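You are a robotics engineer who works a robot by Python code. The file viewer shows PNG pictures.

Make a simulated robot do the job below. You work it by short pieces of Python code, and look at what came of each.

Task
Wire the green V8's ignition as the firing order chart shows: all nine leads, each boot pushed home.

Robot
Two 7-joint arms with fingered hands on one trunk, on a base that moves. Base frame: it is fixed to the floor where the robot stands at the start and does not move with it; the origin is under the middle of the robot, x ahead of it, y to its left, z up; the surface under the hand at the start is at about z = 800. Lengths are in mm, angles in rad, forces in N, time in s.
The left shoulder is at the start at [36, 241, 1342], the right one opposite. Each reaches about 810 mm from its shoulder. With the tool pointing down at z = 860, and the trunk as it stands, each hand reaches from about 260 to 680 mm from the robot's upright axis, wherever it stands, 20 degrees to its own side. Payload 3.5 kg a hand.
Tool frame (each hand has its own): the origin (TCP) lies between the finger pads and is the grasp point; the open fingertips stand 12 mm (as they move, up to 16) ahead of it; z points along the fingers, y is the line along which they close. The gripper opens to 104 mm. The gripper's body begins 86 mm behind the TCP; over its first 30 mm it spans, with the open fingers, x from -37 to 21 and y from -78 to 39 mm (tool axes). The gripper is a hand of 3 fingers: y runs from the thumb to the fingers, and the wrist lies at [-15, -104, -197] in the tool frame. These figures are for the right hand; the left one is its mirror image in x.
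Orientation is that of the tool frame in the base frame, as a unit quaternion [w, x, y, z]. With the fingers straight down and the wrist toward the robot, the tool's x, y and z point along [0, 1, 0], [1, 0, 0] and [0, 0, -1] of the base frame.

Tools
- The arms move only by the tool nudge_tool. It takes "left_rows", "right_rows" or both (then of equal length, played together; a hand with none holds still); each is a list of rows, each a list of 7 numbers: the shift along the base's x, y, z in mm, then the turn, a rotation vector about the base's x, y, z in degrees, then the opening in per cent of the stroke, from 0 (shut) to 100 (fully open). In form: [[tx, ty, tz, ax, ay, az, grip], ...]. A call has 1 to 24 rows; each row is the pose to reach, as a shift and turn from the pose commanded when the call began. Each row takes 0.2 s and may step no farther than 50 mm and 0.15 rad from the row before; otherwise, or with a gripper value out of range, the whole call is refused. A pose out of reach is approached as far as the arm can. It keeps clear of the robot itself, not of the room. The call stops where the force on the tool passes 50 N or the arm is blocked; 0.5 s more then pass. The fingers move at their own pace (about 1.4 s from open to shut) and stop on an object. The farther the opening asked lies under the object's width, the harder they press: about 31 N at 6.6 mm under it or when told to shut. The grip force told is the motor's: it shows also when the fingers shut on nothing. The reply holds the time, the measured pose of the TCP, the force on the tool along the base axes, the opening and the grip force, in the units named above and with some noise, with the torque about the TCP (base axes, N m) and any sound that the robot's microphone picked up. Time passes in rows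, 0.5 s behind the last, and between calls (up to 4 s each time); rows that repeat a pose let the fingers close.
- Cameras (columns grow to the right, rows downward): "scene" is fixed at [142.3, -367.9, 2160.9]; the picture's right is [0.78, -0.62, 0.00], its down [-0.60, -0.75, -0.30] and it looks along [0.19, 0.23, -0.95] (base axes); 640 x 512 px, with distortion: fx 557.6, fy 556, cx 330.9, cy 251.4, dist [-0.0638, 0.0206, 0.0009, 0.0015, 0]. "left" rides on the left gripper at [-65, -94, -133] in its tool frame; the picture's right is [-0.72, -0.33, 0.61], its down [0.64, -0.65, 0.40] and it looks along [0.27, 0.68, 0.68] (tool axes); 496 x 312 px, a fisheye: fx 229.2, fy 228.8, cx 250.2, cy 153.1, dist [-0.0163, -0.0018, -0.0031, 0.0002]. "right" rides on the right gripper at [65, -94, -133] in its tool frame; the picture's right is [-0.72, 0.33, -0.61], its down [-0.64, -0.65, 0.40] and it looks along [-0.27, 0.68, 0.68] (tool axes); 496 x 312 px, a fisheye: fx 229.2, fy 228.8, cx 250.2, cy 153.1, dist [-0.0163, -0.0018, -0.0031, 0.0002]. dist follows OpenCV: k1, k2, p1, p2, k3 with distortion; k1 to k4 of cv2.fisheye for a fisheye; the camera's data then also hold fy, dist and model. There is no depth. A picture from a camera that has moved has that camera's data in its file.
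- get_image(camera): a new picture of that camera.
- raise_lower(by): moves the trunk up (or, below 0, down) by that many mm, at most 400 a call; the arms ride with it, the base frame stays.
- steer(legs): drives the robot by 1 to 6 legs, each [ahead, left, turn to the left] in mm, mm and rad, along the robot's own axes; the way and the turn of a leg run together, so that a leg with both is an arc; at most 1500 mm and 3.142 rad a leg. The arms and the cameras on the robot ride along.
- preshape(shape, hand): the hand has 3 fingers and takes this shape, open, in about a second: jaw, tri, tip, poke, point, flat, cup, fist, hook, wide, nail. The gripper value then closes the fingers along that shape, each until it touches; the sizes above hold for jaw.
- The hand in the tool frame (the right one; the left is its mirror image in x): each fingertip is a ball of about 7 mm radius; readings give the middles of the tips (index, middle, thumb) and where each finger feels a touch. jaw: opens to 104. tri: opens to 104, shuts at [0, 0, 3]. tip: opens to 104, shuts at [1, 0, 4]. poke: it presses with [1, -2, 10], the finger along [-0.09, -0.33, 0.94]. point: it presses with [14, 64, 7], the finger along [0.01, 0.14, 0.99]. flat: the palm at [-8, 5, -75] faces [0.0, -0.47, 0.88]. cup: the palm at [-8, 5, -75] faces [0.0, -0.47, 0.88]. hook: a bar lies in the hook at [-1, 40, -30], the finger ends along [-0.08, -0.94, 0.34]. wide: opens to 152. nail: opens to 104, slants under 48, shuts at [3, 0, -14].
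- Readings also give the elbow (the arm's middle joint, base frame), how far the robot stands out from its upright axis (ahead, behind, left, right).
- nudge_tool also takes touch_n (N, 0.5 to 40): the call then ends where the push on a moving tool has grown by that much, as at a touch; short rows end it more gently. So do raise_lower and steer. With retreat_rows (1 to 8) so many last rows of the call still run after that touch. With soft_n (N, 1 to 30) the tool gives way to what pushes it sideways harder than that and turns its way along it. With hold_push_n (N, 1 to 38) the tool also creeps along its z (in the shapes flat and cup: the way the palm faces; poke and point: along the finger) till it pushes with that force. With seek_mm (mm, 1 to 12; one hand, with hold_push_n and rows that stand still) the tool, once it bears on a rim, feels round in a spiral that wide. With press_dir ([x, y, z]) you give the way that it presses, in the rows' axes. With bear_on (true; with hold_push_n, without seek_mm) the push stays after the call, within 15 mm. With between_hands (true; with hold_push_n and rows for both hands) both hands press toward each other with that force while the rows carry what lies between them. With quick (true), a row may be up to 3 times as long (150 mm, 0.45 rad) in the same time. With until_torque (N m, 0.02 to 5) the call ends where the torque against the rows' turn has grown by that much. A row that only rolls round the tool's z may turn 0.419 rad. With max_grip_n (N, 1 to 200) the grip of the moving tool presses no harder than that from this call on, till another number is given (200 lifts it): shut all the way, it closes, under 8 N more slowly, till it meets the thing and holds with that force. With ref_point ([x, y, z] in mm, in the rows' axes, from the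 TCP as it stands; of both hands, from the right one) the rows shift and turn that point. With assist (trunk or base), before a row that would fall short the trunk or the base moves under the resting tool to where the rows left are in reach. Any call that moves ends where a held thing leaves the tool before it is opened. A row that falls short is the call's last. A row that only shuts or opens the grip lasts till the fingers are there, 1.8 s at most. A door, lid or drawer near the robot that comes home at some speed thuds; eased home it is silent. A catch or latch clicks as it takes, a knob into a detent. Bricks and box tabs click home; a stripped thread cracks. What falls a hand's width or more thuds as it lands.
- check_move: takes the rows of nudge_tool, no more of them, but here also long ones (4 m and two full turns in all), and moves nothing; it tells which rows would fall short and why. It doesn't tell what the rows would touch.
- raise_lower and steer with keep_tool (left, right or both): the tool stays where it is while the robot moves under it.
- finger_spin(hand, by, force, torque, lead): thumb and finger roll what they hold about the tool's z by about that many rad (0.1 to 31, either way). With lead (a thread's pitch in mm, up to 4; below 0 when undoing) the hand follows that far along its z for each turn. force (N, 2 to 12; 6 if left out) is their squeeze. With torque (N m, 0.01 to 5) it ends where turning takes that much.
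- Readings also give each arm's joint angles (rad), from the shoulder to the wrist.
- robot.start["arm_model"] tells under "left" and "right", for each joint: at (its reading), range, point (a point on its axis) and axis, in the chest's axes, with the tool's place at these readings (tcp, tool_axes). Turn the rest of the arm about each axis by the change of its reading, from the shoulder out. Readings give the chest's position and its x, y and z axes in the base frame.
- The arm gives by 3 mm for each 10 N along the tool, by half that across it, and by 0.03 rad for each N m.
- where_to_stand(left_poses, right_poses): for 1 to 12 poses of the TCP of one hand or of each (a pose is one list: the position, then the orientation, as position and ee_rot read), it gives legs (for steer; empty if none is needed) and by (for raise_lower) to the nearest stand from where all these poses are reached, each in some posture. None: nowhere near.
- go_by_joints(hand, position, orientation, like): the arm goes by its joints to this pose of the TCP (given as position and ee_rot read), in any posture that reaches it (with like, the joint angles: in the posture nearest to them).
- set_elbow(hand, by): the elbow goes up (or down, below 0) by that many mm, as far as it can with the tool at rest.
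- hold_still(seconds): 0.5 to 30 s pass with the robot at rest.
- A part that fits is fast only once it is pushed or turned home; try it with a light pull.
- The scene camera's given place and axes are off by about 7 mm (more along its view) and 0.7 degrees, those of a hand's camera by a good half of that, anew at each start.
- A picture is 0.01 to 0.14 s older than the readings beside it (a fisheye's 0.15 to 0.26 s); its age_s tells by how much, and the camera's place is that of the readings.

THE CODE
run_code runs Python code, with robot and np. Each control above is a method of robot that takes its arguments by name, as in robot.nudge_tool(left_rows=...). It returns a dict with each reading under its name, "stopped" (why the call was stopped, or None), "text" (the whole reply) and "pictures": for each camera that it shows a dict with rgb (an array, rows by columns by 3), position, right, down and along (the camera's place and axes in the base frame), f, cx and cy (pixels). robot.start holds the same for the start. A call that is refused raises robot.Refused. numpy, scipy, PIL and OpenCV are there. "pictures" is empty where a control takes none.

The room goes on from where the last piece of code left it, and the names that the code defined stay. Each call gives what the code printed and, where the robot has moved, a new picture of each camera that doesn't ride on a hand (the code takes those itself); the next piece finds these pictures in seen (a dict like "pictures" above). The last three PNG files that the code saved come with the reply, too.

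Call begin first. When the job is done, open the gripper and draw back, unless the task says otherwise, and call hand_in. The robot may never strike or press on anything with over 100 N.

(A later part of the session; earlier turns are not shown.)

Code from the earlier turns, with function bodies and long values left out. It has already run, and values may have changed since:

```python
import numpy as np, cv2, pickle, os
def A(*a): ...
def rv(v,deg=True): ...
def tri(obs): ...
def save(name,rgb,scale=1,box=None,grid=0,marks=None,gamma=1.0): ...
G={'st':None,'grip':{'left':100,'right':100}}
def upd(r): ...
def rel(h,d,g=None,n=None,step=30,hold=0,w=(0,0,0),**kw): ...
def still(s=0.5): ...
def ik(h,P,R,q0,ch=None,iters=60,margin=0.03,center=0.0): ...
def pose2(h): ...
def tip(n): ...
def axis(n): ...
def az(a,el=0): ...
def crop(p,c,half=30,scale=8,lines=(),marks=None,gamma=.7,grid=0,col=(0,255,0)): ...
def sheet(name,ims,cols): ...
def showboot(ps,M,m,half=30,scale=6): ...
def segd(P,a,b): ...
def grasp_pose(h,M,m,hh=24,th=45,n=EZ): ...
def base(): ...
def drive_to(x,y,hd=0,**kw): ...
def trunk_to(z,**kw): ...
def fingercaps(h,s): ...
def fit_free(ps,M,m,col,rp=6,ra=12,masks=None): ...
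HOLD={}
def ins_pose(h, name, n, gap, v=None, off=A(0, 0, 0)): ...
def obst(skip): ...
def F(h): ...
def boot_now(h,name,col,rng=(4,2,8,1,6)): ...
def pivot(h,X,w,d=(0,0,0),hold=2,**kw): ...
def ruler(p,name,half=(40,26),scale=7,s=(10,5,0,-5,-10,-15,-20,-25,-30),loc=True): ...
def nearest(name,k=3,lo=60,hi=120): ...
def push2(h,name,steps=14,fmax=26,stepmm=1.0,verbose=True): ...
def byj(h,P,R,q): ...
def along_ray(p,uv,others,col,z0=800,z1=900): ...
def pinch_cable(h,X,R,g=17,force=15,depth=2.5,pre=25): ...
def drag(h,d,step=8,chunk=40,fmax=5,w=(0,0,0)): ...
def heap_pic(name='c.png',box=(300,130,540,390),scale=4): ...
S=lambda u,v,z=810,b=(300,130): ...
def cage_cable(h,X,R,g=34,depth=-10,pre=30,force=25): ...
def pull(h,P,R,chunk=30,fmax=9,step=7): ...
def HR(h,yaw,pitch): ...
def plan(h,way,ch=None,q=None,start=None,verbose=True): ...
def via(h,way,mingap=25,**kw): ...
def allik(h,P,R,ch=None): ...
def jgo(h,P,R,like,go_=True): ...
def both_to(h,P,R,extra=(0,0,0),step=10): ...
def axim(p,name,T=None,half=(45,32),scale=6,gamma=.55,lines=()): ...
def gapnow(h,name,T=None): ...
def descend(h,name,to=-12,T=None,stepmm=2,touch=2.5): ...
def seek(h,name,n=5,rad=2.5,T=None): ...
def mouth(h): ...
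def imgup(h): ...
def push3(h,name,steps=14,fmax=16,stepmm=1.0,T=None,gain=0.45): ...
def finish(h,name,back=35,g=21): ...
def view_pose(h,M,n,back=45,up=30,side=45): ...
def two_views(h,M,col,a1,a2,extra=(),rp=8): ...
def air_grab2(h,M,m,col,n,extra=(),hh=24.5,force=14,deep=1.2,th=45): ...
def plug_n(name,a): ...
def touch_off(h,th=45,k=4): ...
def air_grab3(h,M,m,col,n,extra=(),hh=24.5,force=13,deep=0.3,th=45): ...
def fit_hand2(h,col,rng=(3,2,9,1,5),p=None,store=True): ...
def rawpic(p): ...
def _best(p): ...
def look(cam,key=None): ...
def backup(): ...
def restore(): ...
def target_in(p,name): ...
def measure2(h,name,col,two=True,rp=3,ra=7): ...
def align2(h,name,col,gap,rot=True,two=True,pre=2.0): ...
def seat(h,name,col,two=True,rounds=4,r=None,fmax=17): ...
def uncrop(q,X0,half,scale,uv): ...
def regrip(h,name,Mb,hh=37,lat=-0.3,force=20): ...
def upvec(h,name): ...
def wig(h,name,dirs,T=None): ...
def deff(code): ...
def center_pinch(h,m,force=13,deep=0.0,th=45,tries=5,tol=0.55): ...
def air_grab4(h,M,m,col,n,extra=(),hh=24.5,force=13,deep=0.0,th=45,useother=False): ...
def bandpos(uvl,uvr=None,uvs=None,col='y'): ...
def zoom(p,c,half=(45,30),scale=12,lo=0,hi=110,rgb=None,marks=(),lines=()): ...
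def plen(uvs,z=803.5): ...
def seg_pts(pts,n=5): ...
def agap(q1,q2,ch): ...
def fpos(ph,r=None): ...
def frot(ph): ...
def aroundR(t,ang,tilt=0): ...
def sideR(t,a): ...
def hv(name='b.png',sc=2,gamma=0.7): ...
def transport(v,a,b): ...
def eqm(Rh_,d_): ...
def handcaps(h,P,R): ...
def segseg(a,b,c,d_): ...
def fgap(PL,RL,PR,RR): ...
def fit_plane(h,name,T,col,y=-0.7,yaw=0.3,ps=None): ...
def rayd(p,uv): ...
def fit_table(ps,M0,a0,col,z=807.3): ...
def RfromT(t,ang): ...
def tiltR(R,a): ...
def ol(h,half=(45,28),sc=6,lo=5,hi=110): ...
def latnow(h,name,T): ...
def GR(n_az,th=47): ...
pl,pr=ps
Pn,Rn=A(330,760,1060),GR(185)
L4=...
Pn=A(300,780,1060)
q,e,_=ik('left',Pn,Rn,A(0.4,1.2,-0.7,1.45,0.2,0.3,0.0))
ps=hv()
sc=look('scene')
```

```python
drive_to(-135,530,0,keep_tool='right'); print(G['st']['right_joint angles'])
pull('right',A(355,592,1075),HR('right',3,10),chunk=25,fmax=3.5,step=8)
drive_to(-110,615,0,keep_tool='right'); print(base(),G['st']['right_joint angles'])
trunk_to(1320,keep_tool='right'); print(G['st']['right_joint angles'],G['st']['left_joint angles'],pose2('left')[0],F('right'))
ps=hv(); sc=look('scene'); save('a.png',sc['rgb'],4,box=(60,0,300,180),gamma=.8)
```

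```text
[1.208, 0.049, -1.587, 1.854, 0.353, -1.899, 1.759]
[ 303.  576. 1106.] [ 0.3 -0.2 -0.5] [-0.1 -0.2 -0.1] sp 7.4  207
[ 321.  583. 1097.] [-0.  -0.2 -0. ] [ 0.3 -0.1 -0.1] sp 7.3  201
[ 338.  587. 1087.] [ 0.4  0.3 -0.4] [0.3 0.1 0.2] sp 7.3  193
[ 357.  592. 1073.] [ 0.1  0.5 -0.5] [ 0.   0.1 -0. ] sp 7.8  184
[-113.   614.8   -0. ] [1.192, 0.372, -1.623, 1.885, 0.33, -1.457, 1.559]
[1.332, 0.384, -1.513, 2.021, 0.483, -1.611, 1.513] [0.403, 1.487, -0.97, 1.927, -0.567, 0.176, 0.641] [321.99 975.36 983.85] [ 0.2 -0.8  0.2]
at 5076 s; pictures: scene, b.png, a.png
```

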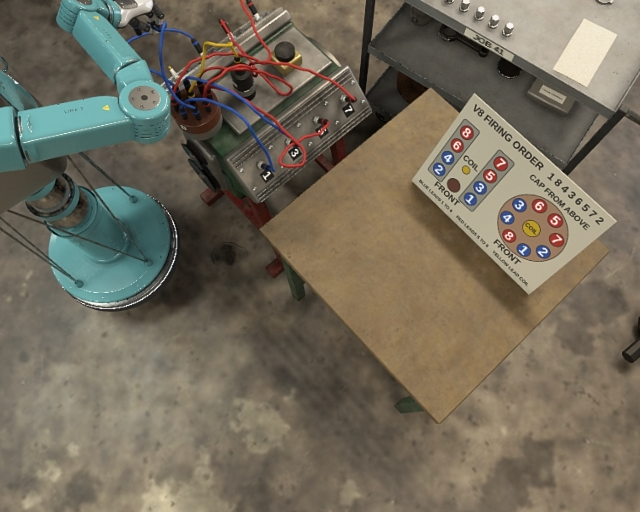

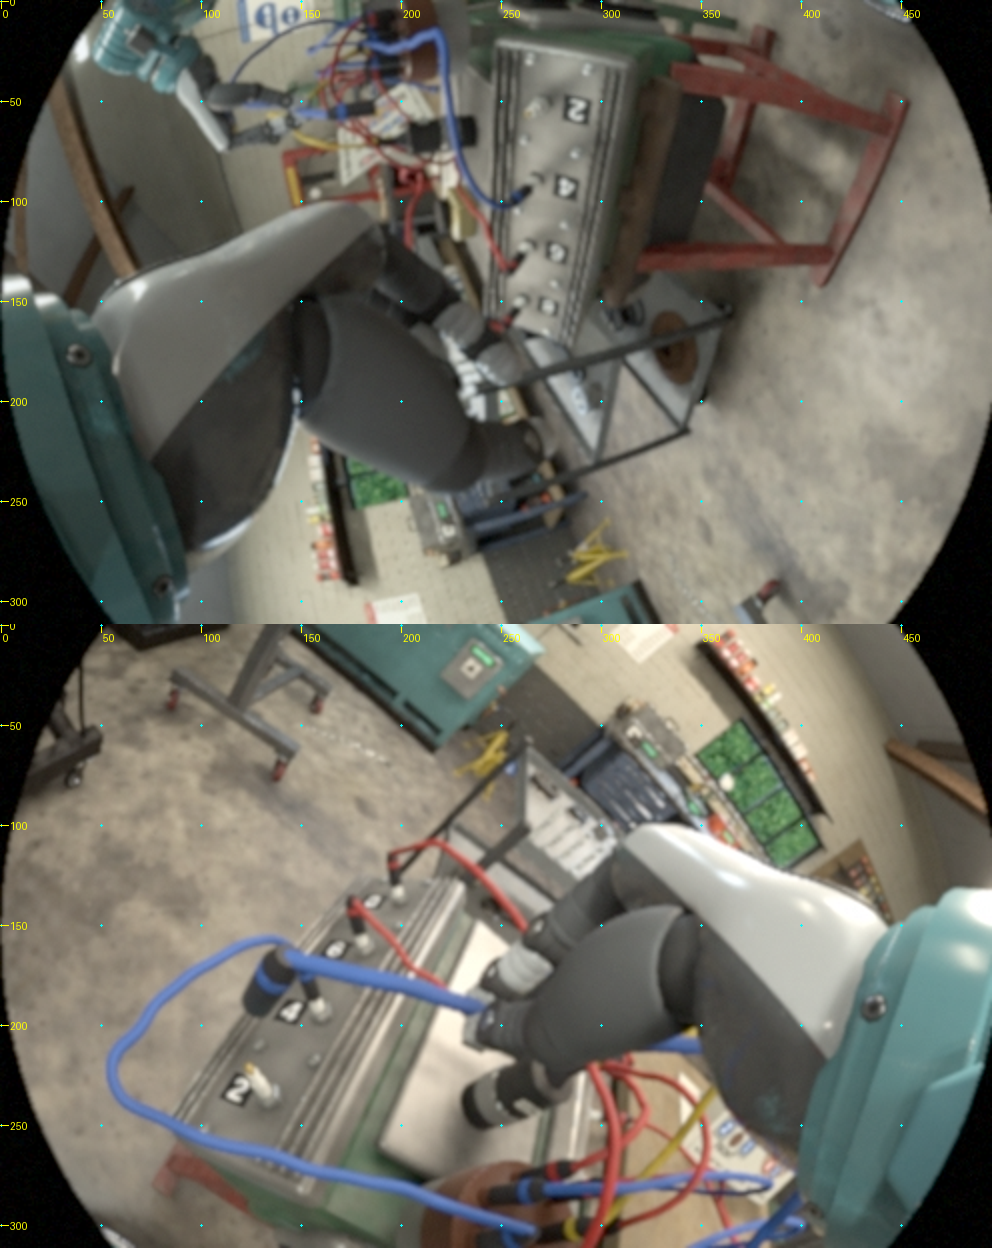

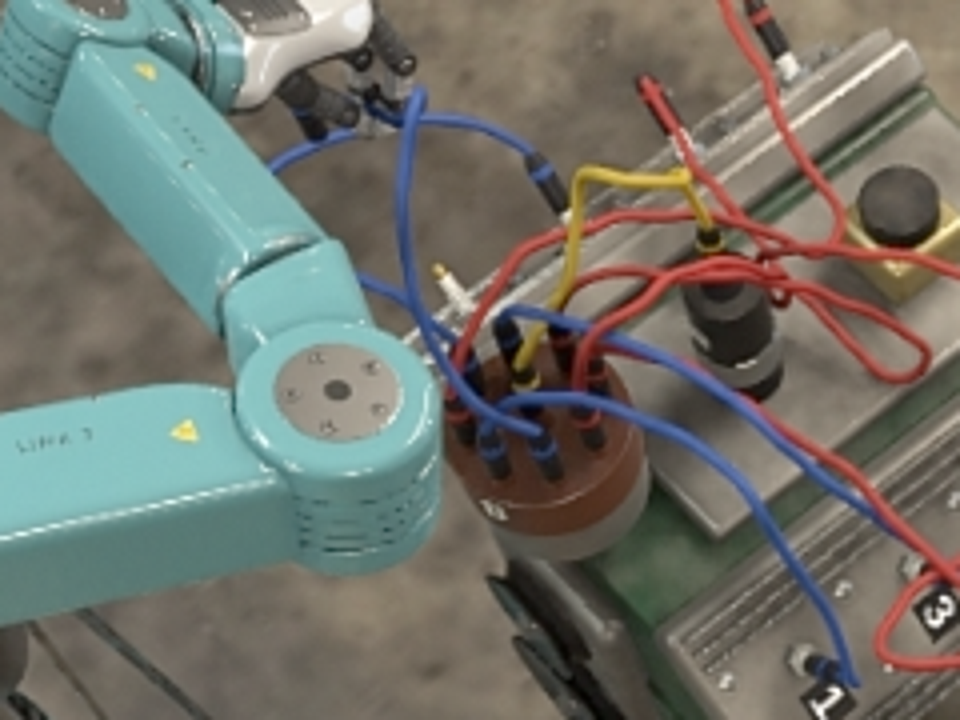

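```python
pl,pr=ps
print(tri([(pl,(167,55)),(pr,(134,178))]),tri([(pl,(160,56)),(pr,(141,167))]),pose2('right')[0])
trunk_to(1260,keep_tool='both')
via('left',[(A(320,830,900),GR(160,58))],step=15)
print(G['st']['left_joint angles'],G['st']['right_joint angles'],G['st']['left_elbow'])
ps=hv()
```

```text
(array([ 329.68,  663.75, 1032.92]), array([[ 1.12, -2.91],
       [ 0.56, -1.26]])) (array([ 331.83,  664.18, 1046.77]), array([[ 0.59, -1.36],
       [ 0.25, -0.57]])) [ 357.67  592.22 1073.61]
left path: margin 0.44 clear 206 armgap 249 [ 0.4  1.2 -1.   1.9 -0.8  0.3  0.4]
[0.443, 1.208, -0.997, 1.93, -0.754, 0.323, 0.391] [1.449, 0.37, -1.398, 2.094, 0.616, -1.74, 1.484] [3.8, 1130.8, 1142.4]
at 5082 s; pictures: scene, b.png
```

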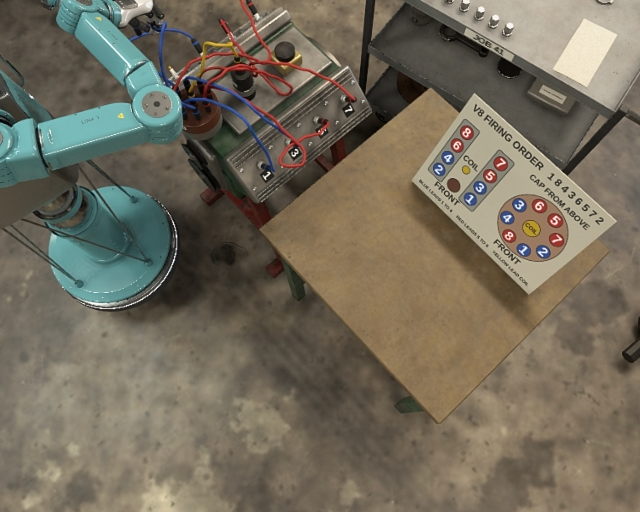

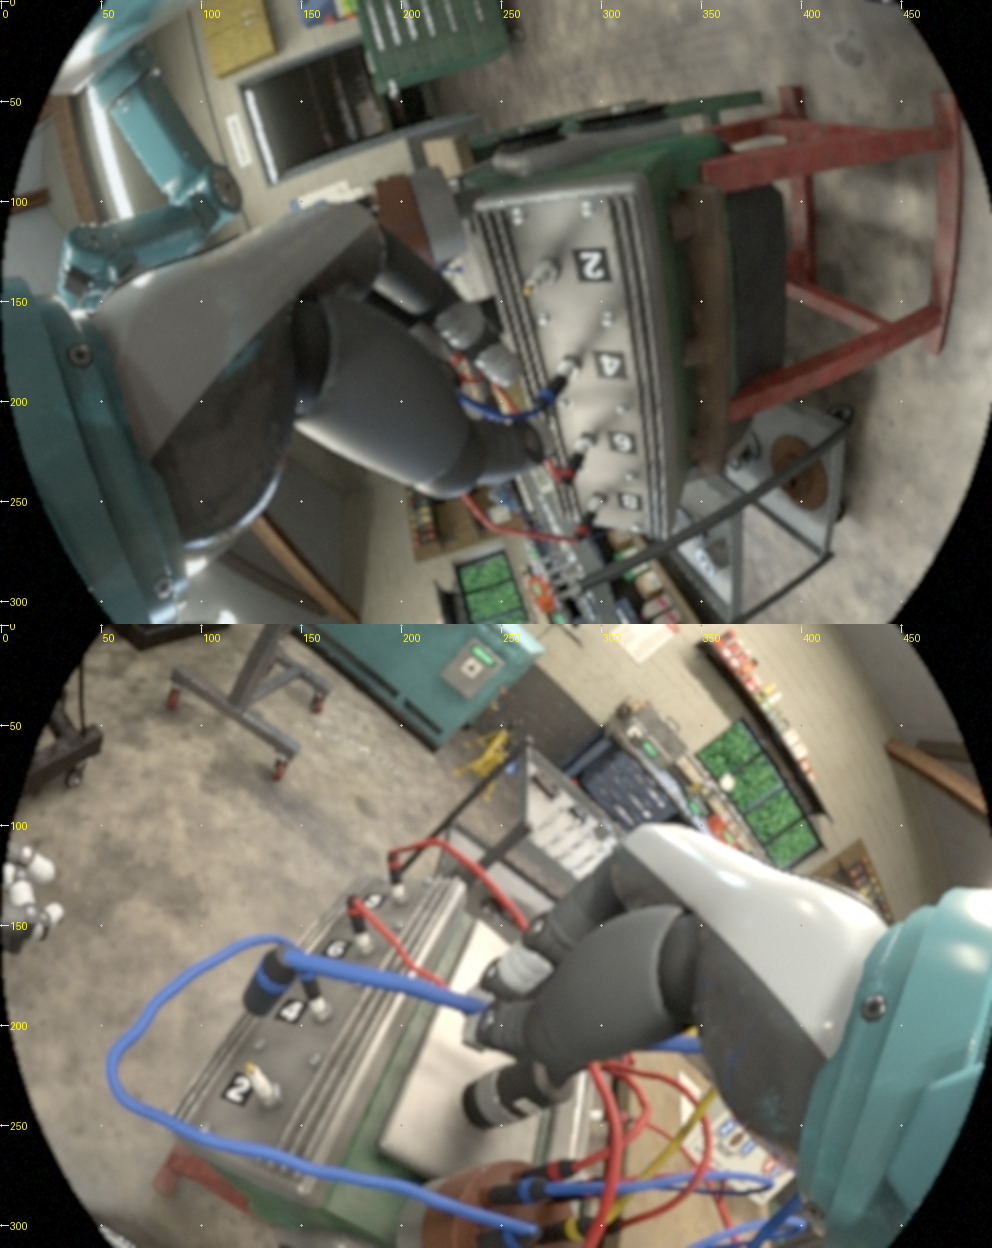

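```python
L4d=np.vstack([np.linspace(L4[i],L4[i+1],8,endpoint=False) for i in range(len(L4)-1)])
def handall(h,P,R,opening=0):
    sx=1 if h=='right' else -1
    s={h+'_shape':'tip',h+'_fingertips':[[0,12+opening,4],[-9*sx,-3,-55],[0,-14-opening,3]]}
    C=fingercaps(h,s)
    C+=[(A(-8*sx,-50,-120),A(-8*sx,20,-85),28),(A(-8*sx,-45,-90),A(-8*sx,15,-110),26),(A(65*sx,-94,-133),A(75*sx,-110,-150),22),(A(-15*sx,-104,-197),A(-12*sx,-60,-140),48)]
    return [(P+R@a,P+R@b,rr) for a,b,rr in C]
def cl4(h,P,R,opening=0):
    C=handall(h,P,R,opening)
    d4=min(segd(L4d,a,b).min()-rr-3.5 for a,b,rr in C)
    O,r_,L_=obst('none'); do=min((segd(O,a,b)-rr-r_).min() for a,b,rr in C)
    ax=axis('p2'); pl_=min(min((a-tip('p2'))@ax,(b-tip('p2'))@ax)+42-rr for a,b,rr in C)
    return round(d4),round(do),round(pl_)
for Mz,My in ((848,685),(838,690),(830,692)):
  for th in (50,56,62):
    out=[]
    for n_ in (120,135,150):
        P,R=grasp_pose('left',A(362,My,Mz),A(0,0,-1.),hh=27,th=th,n=az(n_))
        out.append((n_,cl4('left',P,R,8),cl4('left',P-R[:,2]*36-R[:,0]*0,R,10)[0]))
    print(Mz,My,th,out)
for th in (50,56,62):
    HOLD['left']=A(28,0,th,-.5,0)
    print(th,[(a,g,cl4('left',*ins_pose('left','p2',plug_n('p2',a),g))) for a in (-30,-45) for g in (22,10,-10)])
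```

```text
848 685 50 [(120, (-14, 32, 75), 3), (135, (-24, 28, 72), -7), (150, (-28, 25, 69), -13)]
848 685 56 [(120, (-6, 32, 75), 11), (135, (-15, 28, 72), 2), (150, (-20, 25, 69), -10)]
848 685 62 [(120, (3, 32, 75), 19), (135, (-6, 29, 72), 9), (150, (-11, 25, 69), -2)]
838 690 50 [(120, (-5, 31, 71), 12), (135, (-13, 26, 68), 0), (150, (-19, 22, 66), -14)]
838 690 56 [(120, (4, 31, 71), 21), (135, (-4, 26, 68), 7), (150, (-9, 22, 66), -6)]
838 690 62 [(120, (13, 31, 71), 30), (135, (5, 26, 68), 16), (150, (0, 22, 66), 5)]
830 692 50 [(120, (2, 30, 67), 18), (135, (-5, 25, 64), 2), (150, (-14, 20, 61), -13)]
830 692 56 [(120, (11, 30, 67), 27), (135, (4, 25, 64), 11), (150, (-3, 20, 61), -2)]
830 692 62 [(120, (20, 30, 67), 36), (135, (13, 25, 64), 21), (150, (8, 20, 61), 10)]
50 [(-30, 22, (7, 38, 83)), (-30, 10, (10, 27, 71)), (-30, -10, (21, 9, 51)), (-45, 22, (22, 38, 83)), (-45, 10, (24, 27, 71)), (-45, -10, (33, 9, 51))]
56 [(-30, 22, (12, 38, 83)), (-30, 10, (17, 27, 71)), (-30, -10, (29, 9, 51)), (-45, 22, (28, 38, 83)), (-45, 10, (31, 27, 71)), (-45, -10, (41, 9, 51))]
62 [(-30, 22, (18, 38, 76)), (-30, 10, (24, 26, 64)), (-30, -10, (37, 9, 44)), (-45, 22, (34, 38, 76)), (-45, 10, (39, 26, 64)), (-45, -10, (49, 9, 44))]
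at 5082 s; pictures: none, as the robot has not moved
```

```python
Rh=rv(az(3)*-10)@HR('right',3,10)
o=plan('right',[(A(388,596,1010),Rh),(A(388,618,918),Rh)])
pull('right',A(388,596,1010),Rh,chunk=25,fmax=3.5,step=7)
still(0.8); pr=look('right'); save('a.png',pr['rgb'],2,gamma=.7,grid=50)
pull('right',A(388,606,945),Rh,chunk=22,fmax=3.5,step=7)
trunk_to(1215,keep_tool='both')
print(G['st']['left_joint angles'],G['st']['right_joint angles'],G['st']['right_elbow'],F('right'))
still(0.8); ps=hv()
```

```text
right path: margin 0.32 clear 117 armgap 97 [ 1.3  0.2 -1.7  1.7  0.4 -1.5  1.5]
[ 366.  594. 1050.] [-0.3  0.2 -0.5] [ 0.2 -0.2  0.2] sp 7.8  171
[ 375.  596. 1033.] [-0.  -0.6 -0.2] [-0.4  0.1  0. ] sp 7.8  162
[ 388.  596. 1012.] [-0.2 -0.5  0.2] [-0.2  0.2 -0.1] sp 7.8  153
[388. 600. 993.] [-0.1  0.2 -0.2] [ 0.   0.2 -0.1] sp 7.8  145
[385. 600. 977.] [-0.  -0.1 -0. ] [-0.5  0.1 -0.6] sp 7.8  134
[389. 604. 963.] [-0.4 -0.1 -0.4] [-0.5  0.2 -0.1] sp 7.8  131
[386. 606. 944.] [-0.4 -0.2 -0.3] [ 0.5 -0.1  0. ] sp 7.4  122
[0.536, 1.33, -1.016, 2.086, -0.812, 0.279, 0.546] [1.401, 0.236, -1.587, 1.869, 0.45, -1.695, 1.447] [237.3, 335.0, 1127.4] [ 0.2 -0.7  0.7]
at 5097 s; pictures: scene, a.png, b.png
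```

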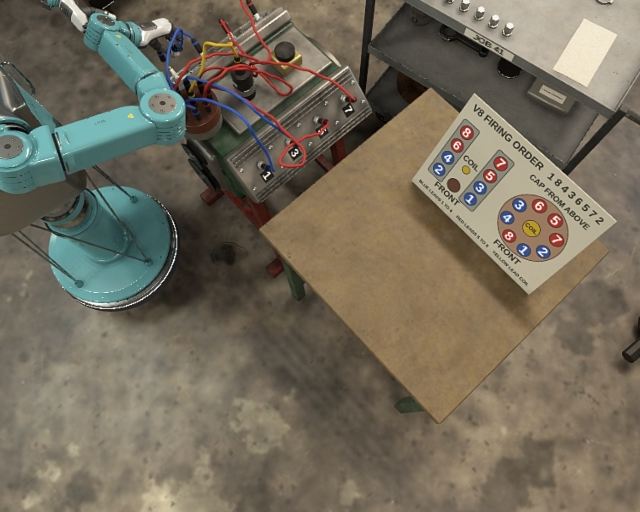

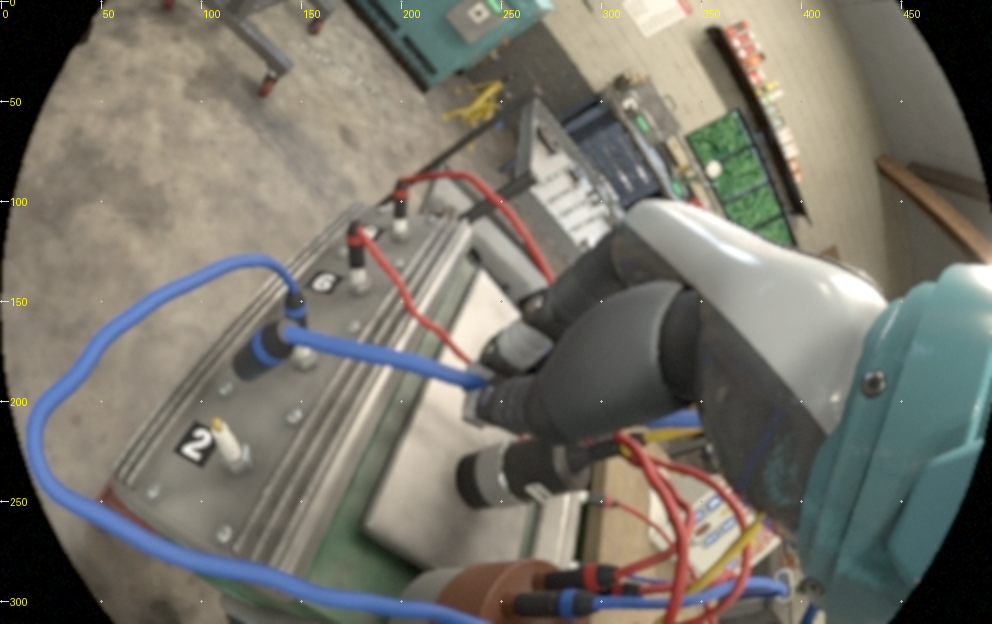

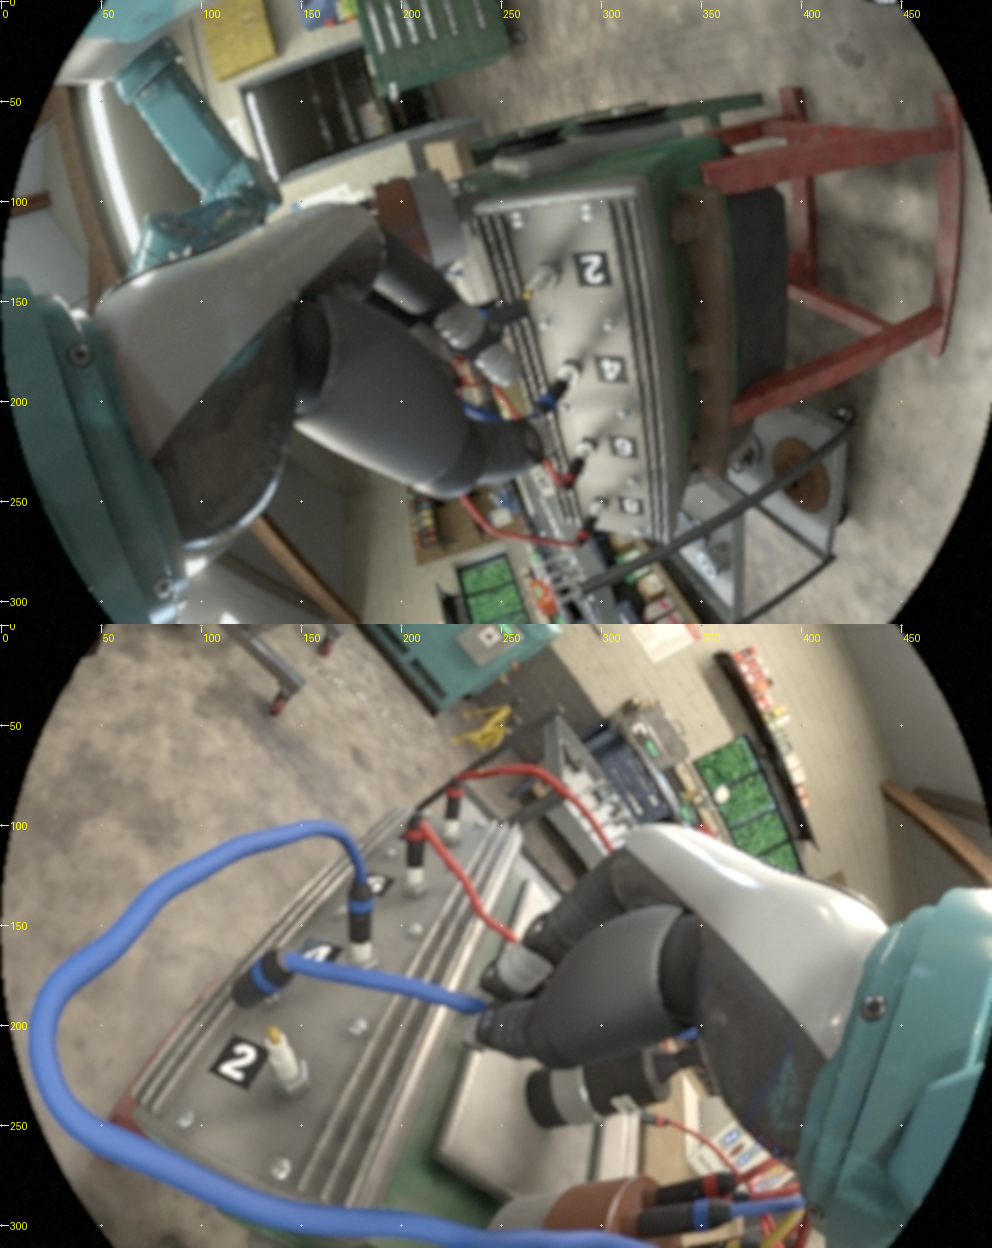

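```python
pl,pr=ps
Xb,res=tri([(pl,(262,154)),(pr,(123,186))]); print('mouth',Xb,res,Xb-pose2('right')[0])
o=upd(robot.set_elbow(hand='right',by=60)); print(G['st']['right_joint angles'],G['st']['right_elbow'])
Pr=pose2('right')[0]; tgt=Pr+(A(362,692,834)-Xb); print(tgt)
assert np.linalg.norm(tgt-Pr)<55
pull('right',tgt,Rh,chunk=20,fmax=3.5,step=6)
Mq=A(362,692,834)
P,R=grasp_pose('left',Mq,A(0,0,-1.),hh=27,th=56,n=az(145))
via('left',[(P-R[:,2]*80+A(0,0,-30),R)],step=14)
still(1.5); ps=hv(); print(G['st']['left_joint angles'])
```

```text
mouth [366.92 669.23 853.92] [[ 0.16 -1.43]
 [ 0.42 -0.81]] [-18.99  63.44 -89.88]
[1.627, 0.206, -1.815, 1.868, 0.623, -1.574, 1.649] [253.3, 340.7, 1185.4]
[382.52 629.13 925.08]
[386. 617. 936.] [-0.4 -0.  -0.2] [-0.  -0.   0.6] sp 7.4  126
[381. 630. 923.] [ 0.2 -0.1 -0.4] [0.3 0.  0.1] sp 7.4  129
left path: margin 0.45 clear 150 armgap 56 [ 0.8  1.1 -1.3  2.  -1.2  0.4  0.8]
[0.789, 1.07, -1.257, 2.011, -1.157, 0.421, 0.81]
at 5105 s; pictures: scene, b.png
```

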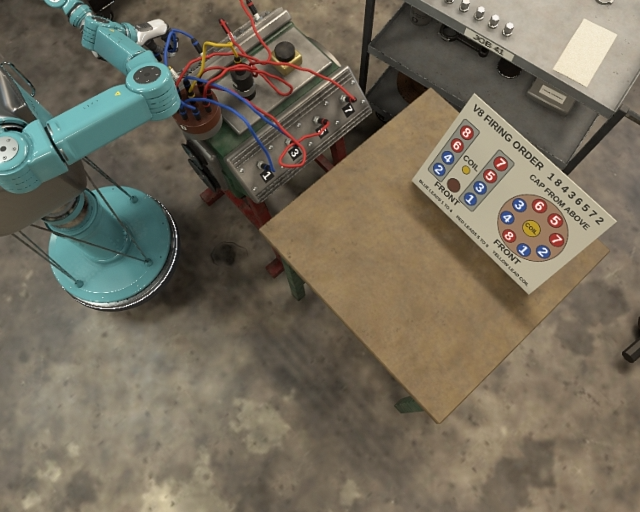

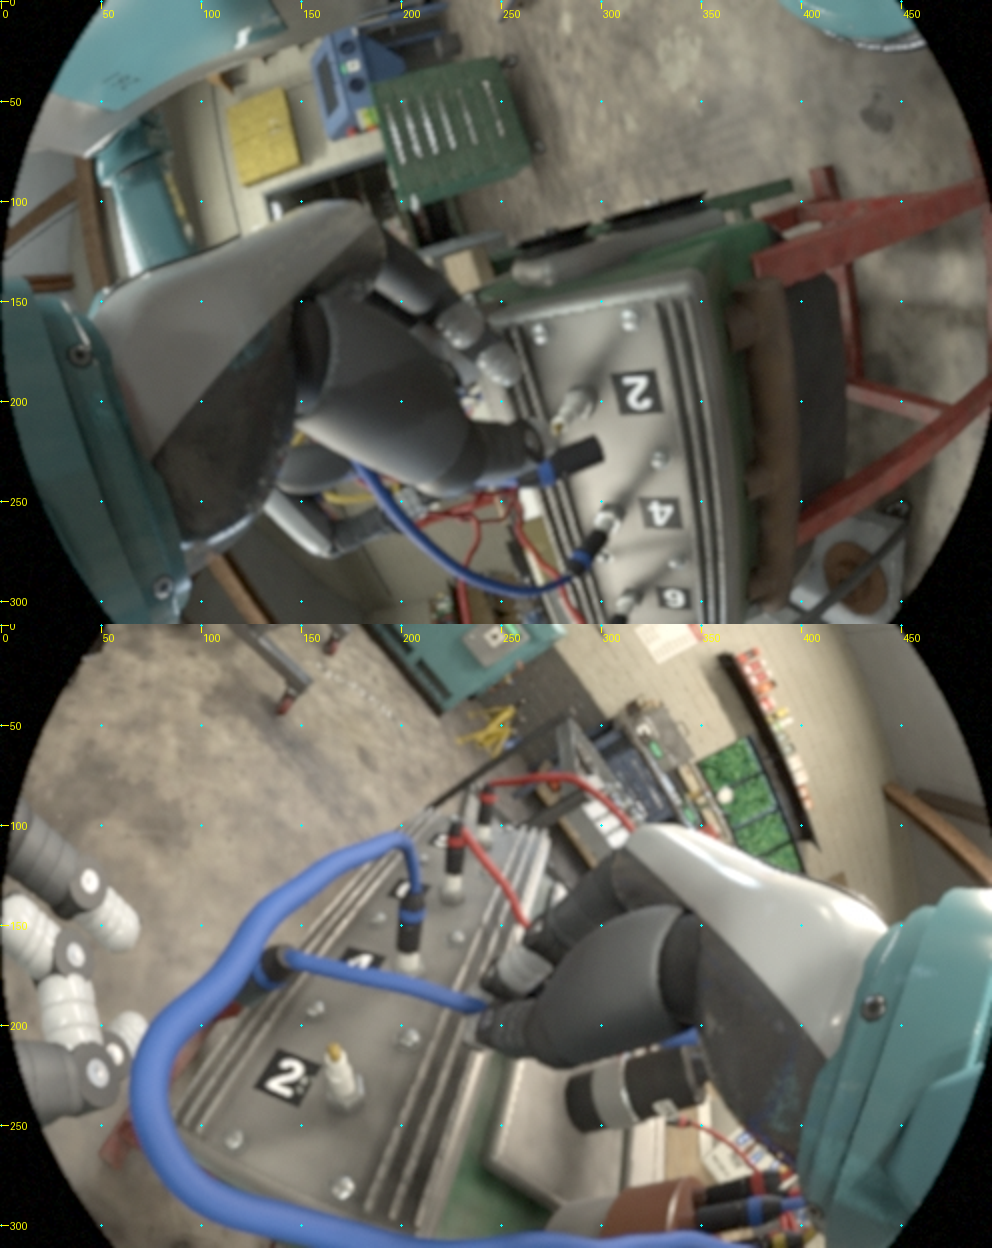

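```python
pv=[ps[0]]
for a,bk,sd in ((112,62,-8),(128,50,-8)):
    P,R=grasp_pose('left',Mq,A(0,0,-1.),hh=27,th=56,n=az(a))
    Pv=P-R[:,2]*bk+A(0,0,-22)+R[:,1]*sd
    print(cl4('left',Pv,R,8))
    via('left',[(Pv,R)],step=12)
    still(1.2); pv.append(look('left')); print(G['st']['left_joint angles'],F('left'))
M,m,s=fit_free(pv,Mq,A(0,0,-1.),'b',rp=12,ra=14); print(M,m,s)
pr=look('right')
sheet('a.png',showboot(pv+[pr],M,m,35,6),2)
print(pose2('right')[0]-(M-44*m),np.linalg.norm(pose2('right')[0]-(M-44*m)))
```

```text
(53, 85, 117)
left path: margin 0.69 clear 146 armgap 67 [ 1.   0.7 -1.2  1.3 -0.9  1.3  0.3]
  off left 4.3 mm 0.4 deg
[0.984, 0.754, -1.154, 1.356, -0.901, 1.309, 0.288] [ 0.12  0.12 -0.03]
(35, 70, 100)
left path: margin 0.89 clear 130 armgap 72 [ 0.9  0.9 -1.1  1.6 -0.9  0.9  0.5]
[0.86, 0.873, -1.141, 1.627, -0.942, 0.93, 0.469] [0.27 0.11 0.1 ]
[363.21 694.29 836.23] [ 0.04 -0.07 -1.  ] 26.750519176921355
[ 19.2  -67.78  43.12] 82.59253474157737
at 5112 s; pictures: scene, a.png
```

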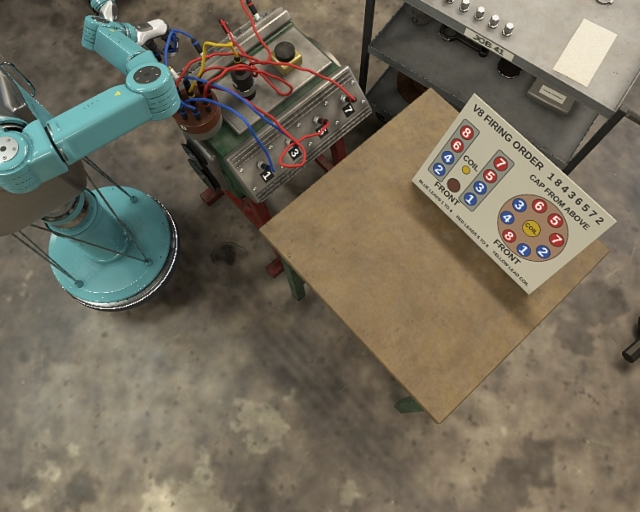

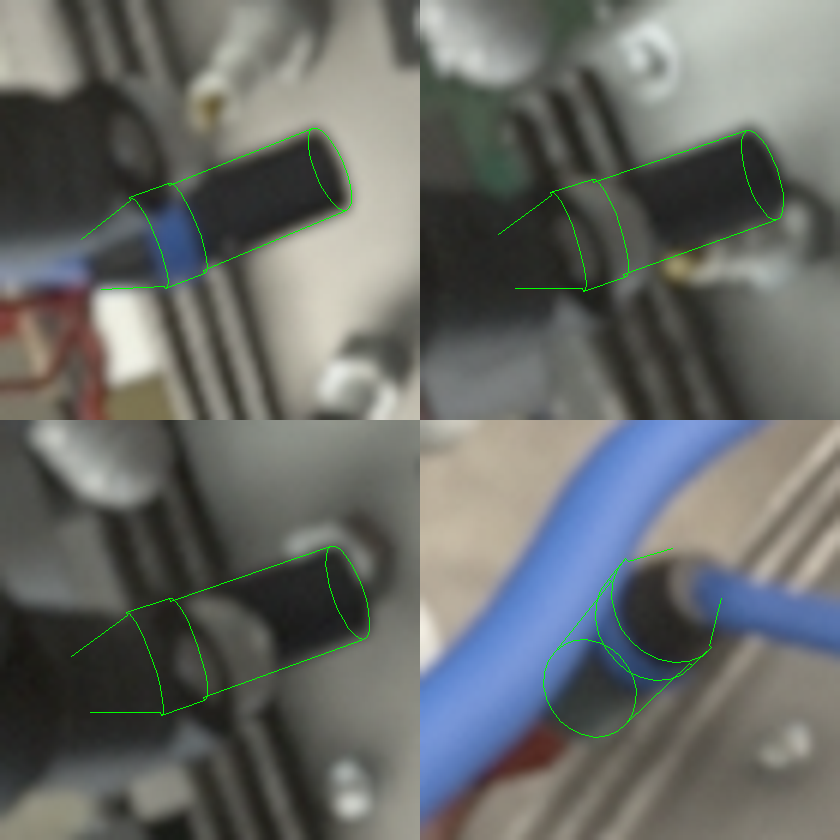

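```python
P,R=grasp_pose('left',M,m,hh=27,th=55,n=az(126)); print(cl4('left',P,R,8),cl4('left',P-R[:,2]*36,R,10))
o=air_grab4('left',M,m,'b',az(126),extra=pv,hh=27,force=11,th=55,top=0)
print(HOLD['left'],G['st']['left_fingertips'],G['st'].get('left_touch'),G['st']['left_grip_width'],F('left'),F('right'),G['st']['left_joint angles'])
```

```text
(12, 33, 73) (28, 68, 104)
left path: margin 0.92 clear 131 armgap 74 [ 0.8  0.9 -1.1  1.6 -0.9  1.   0.4]
boot [362.5 695.5 835.8] (349.3, -89.4) score 24.9 in tool [27.  -2.2 59.2 -0.9 -1. ]
4 left w 11.1 gf 4.4 tips [[0.0, 14.0, 3.9], [8.4, -3.2, -49.7], [-0.1, -13.5, 3.2]] touch [[-1.2, 8.7, 3.4], None, [0.2, -7.0, 3.5]]
  touch offset -0.09
8 left w 8.3 gf 8.1 tips [[-1.8, 13.9, 5.4], [9.3, -1.7, -57.3], [0.3, -12.3, 3.2]] touch [[-1.1, 9.1, 4.7], None, [-0.1, -7.1, 4.2]]
11 left w 7.3 gf 10.7 tips [[-0.2, 13.4, 4.7], [8.0, -2.9, -57.5], [0.3, -12.3, 3.2]] touch [[-0.4, 9.2, 3.7], None, [-0.3, -7.8, 3.9]]
  full: offset -0.37 gf 10.5
left hold [26.9  0.2 56.8  0.4 -1. ] gf 10.5
[26.95  0.23 56.75  0.36 -0.98] [[-0.2, 13.4, 4.7], [8.0, -2.9, -57.5], [0.3, -12.3, 3.2]] [[0.7, 9.1, 4.5], None, [0.0, -7.6, 3.8]] 7.3 [ 0.11  0.19 -0.07] [ 0.14 -0.42 -0.15] [0.873, 0.742, -1.131, 1.491, -0.925, 0.962, 0.386]
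at 5123 s; pictures: scene, a.png
```

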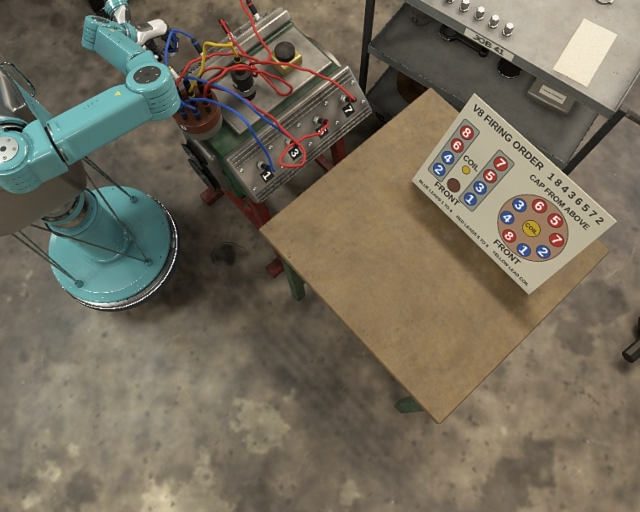

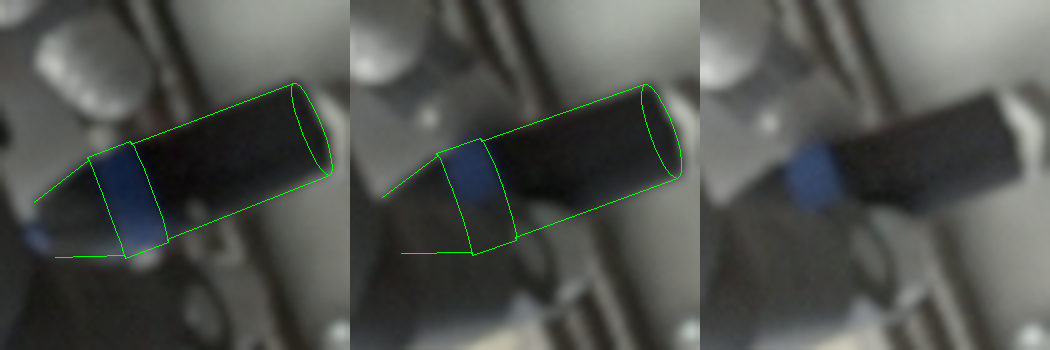

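```python
rel('left',(0,0,0),g=0,hold=1,max_grip_n=9.5)
H0=HOLD['left'].copy()
n=plug_n('p2',-42); Pi,Ri=ins_pose('left','p2',n,21)
v=pose2('right')[0]-tailpos('left'); L0=np.linalg.norm(v); d=v/L0; print(L0,d,Ri.T@d,cl4('left',Pi,Ri))
o=plan('left',[(Pi,Ri),(Pi-axis('p2')*40,Ri)])
assert o is not None
Rh=pose2('right')[1]
ok=carry2('left',Pi,Ri,d,Rh,L=L0-0.5,chunk=15,ach=7)
r=measure2('left','p2','b',two=True); T=r['T']
print(F('left'),F('right'),r['m'],G['st']['left_fingertips'],G['st'].get('left_touch'),G['st']['left_joint angles'])
ps=r['ps']
sheet('a.png',r['ims'],2)
sheet('b.png',[crop(ps[0],(275,190),60,6),crop(ps[1],(170,195),80,4.5)],2)
```

```text
81.3063781096865 [ 0.23 -0.82  0.52] [0.24 0.57 0.79] (26, 36, 81)
left path: margin 0.70 clear 61 armgap 77 [ 0.6  0.4 -0.8  0.9 -0.4  1.3 -0.2]
[362. 699. 868.] [-0.7  0.   0.4] [381. 631. 925.] [-0.5 -0.8  0.3] w 7.4 d 82
[362. 693. 869.] [-0.3 -1.  -0.7] [382. 629. 928.] [0.  0.1 0.8] w 7.4 d 82
[363. 690. 871.] [-0.2 -0.3 -0.1] [382. 628. 928.] [-0.1 -1.1  1.2] w 7.4 d 80
[362. 691. 876.] [-0.4  0.7 -0.4] [382. 628. 931.] [ 0.  -0.3  0.2] w 7.4 d 81
[361. 688. 874.] [-0.2  0.1  0.1] [381. 629. 932.] [-0.3  0.3  0.2] w 7.4 d 81
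[364. 686. 877.] [-0.1  0.  -0.1] [383. 628. 934.] [ 0.6 -0.5  0.2] w 7.4 d 82
[364. 683. 880.] [-0.9  0.7 -1.3] [382. 626. 933.] [ 0.5 -1.   1.1] w 7.3 d 79
hold [27.6 -0.8 54.3 -0.   1.3] score 19 | lat [-0.3 -1.1  1. ] gap 20.6 tilt 3.1 [(1, True), (1, True)] sin 0.90 [ 0.2 -0.5 -0.2]
[-0.15  1.11 -1.2 ] [ 0.08 -1.55  1.05] [ 0.05 -0.74 -0.67] [[0.0, 11.7, 3.6], [8.0, -2.9, -57.5], [0.1, -12.5, 3.6]] [[-1.1, 7.9, 5.0], None, [0.5, -7.7, 3.5]] [0.501, 0.464, -0.763, 1.107, -0.386, 1.262, -0.138]
at 5130 s; pictures: scene, a.png, b.png
```

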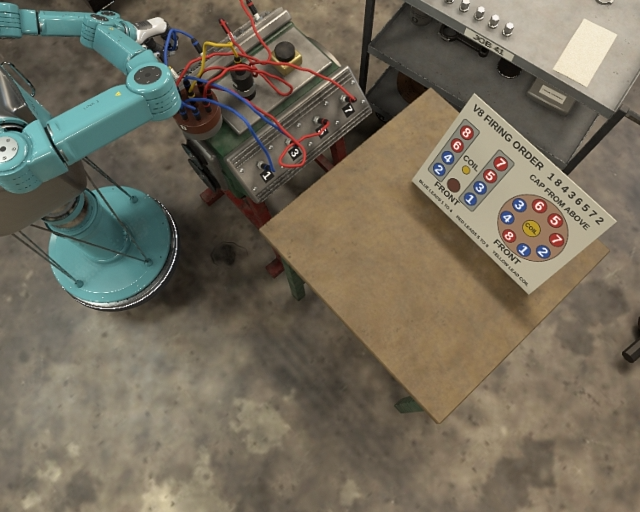

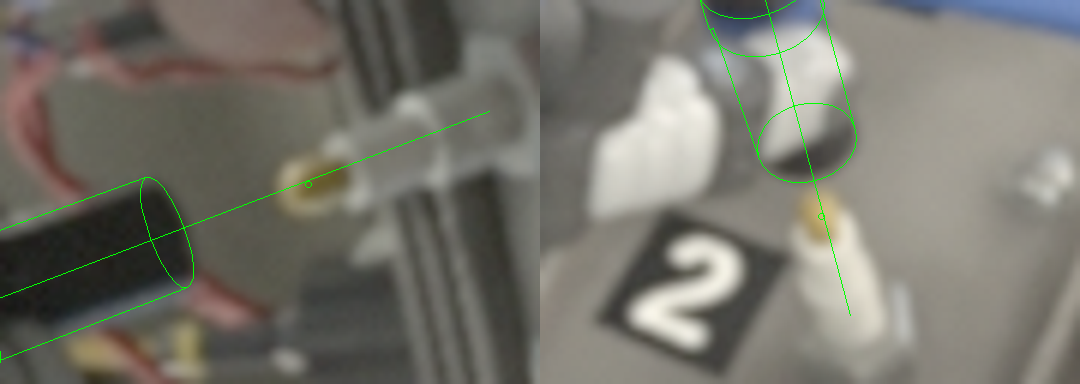

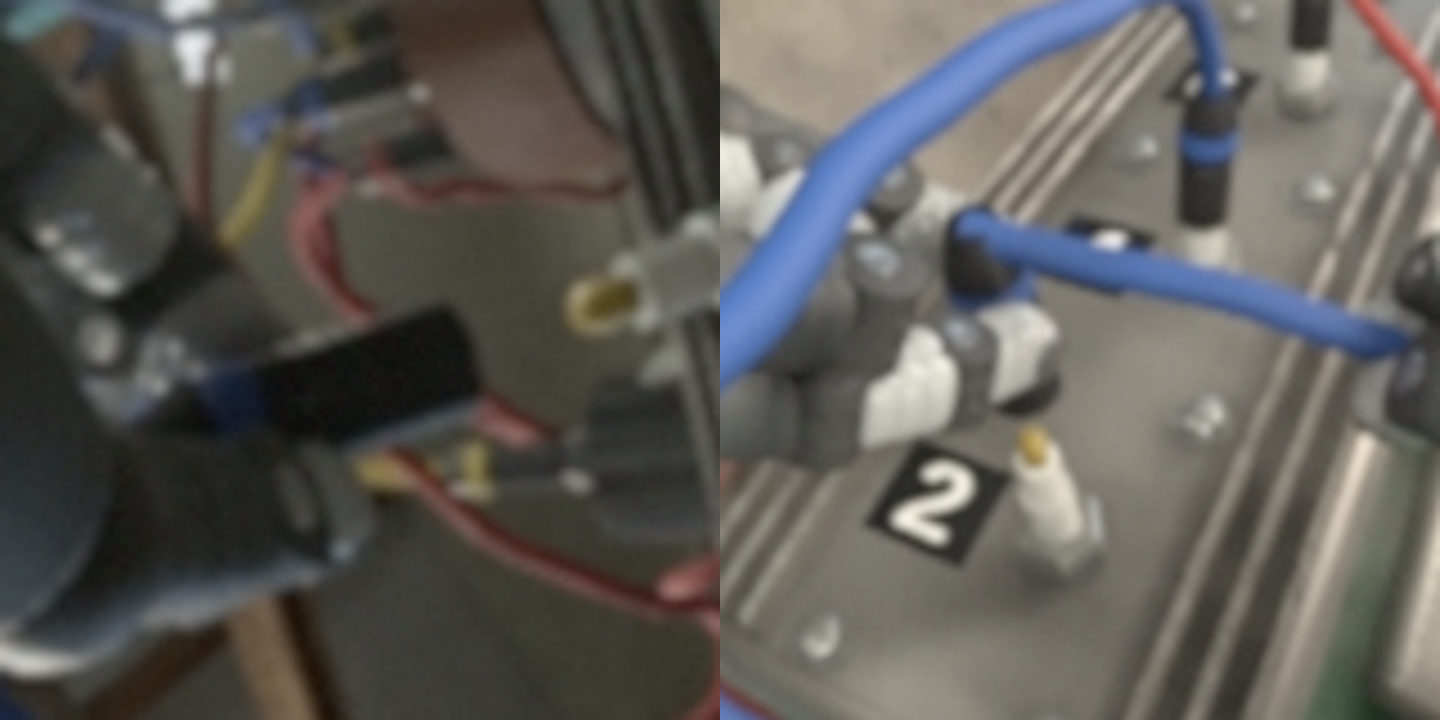

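```python
ax=axis('p2')
dd=-r['lat']*0.7-ax*5.5
relboth('left',dd,do=dd+d*1.8); print(F('left'))
relboth('left',-ax*5.5)
r=measure2('left','p2','b',two=True); T=r['T']
print(F('left'),F('right'),r['m'],G['st'].get('left_touch'),G['st']['left_joint angles'])
sheet('a.png',r['ims'],2)
```

```text
[-0.82  1.7  -1.02]
hold [27.6 -0.9 54.   0.1  1.3] score 20 | lat [-0.4 -1.3  1.3] gap 10.7 tilt 3.3 [(1, True), (1, True)] sin 0.90 [1.2 0.9 0.1]
[-0.06  1.07 -0.78] [ 0.37 -1.31  0.81] [ 0.06 -0.74 -0.67] [[-1.7, 8.2, 3.7], None, [-0.2, -7.8, 4.3]] [0.51, 0.433, -0.771, 1.063, -0.393, 1.274, -0.155]
at 5132 s; pictures: scene, a.png
```

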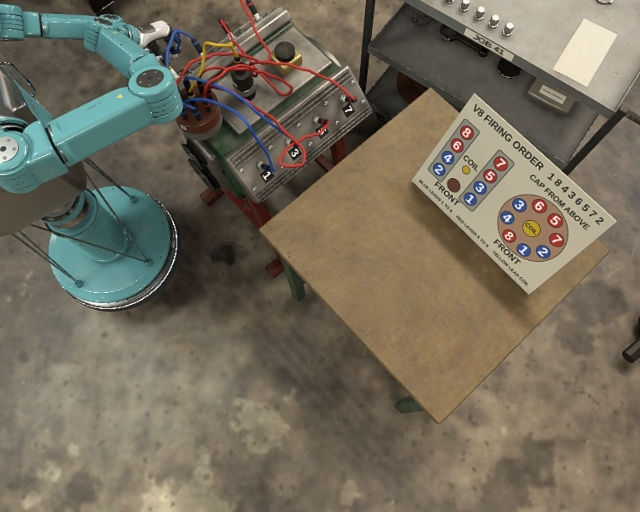

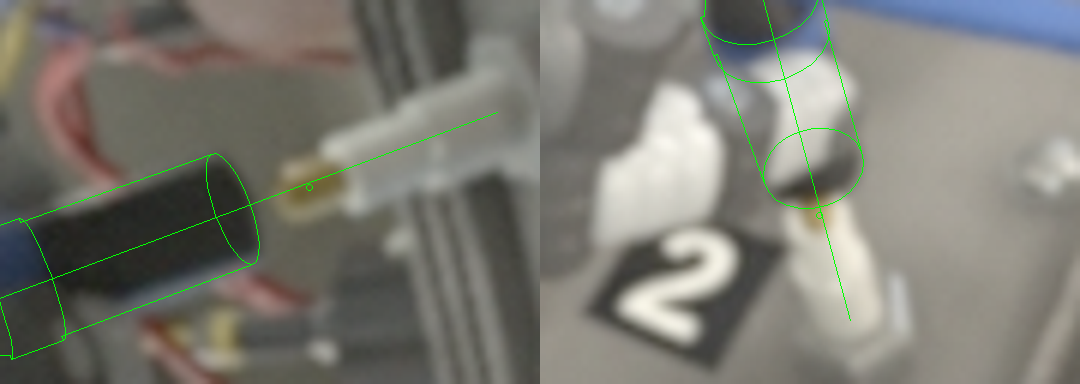

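```python
dd=-r['lat']*0.6-ax*3
relboth('left',dd,do=dd+d*1.5)
for k in range(9):
    lat=latnow('left','p2',T)-r['lat']*0.3
    relboth('left',-ax*2-0.4*lat,hold=2)
    f=F('left'); print('gap %.1f'%gapnow('left','p2',T),latnow('left','p2',T).round(1),'Fax %.1f'%(f@ax),f)
    if f@ax>2.8 or gapnow('left','p2',T)<-7: break
look2('left','p2',T,'b',fit=False,oth=True,lo=10,hi=200)
print(G['st']['left_fingertips'],G['st'].get('left_touch'))
```

```text
gap 5.8 [-0.  -0.3  0.3] Fax -0.1 [-0.46  0.49 -0.65]
gap 2.9 [-1.3 -1.2  1.1] Fax -0.2 [-0.42  0.3  -0.55]
gap 1.3 [-0.5 -0.3  0.2] Fax -0.2 [-0.89  0.6  -0.92]
gap 0.2 [ 0.4 -0.3  0.4] Fax 0.1 [-0.26  0.38 -0.29]
gap -2.7 [ 0.2 -0.2  0.2] Fax 0.5 [-0.45  0.78 -0.13]
gap -4.0 [-0.7 -0.2  0.2] Fax 0.1 [ 0.1   0.49 -0.4 ]
gap -5.2 [ 0.1 -0.3  0.3] Fax 1.1 [-0.14  1.65 -0.12]
gap -6.9 [-0.6 -0.2  0.2] Fax 2.5 [0.4  2.78 0.84]
gap -8.2 [-0.5 -0.6  0.5] Fax 4.6 [-0.48  4.26  2.23]
lat [-0.6 -0.9  0.9] gap -8.1 tilt 3.4 [ 0.01 -0.04  0.04]
[[-0.2, 12.5, 4.8], [8.0, -2.9, -57.5], [0.5, -11.8, 3.2]] [[0.1, 9.1, 4.2], None, [0.4, -7.5, 4.1]]
at 5140 s; pictures: scene, a.png
```

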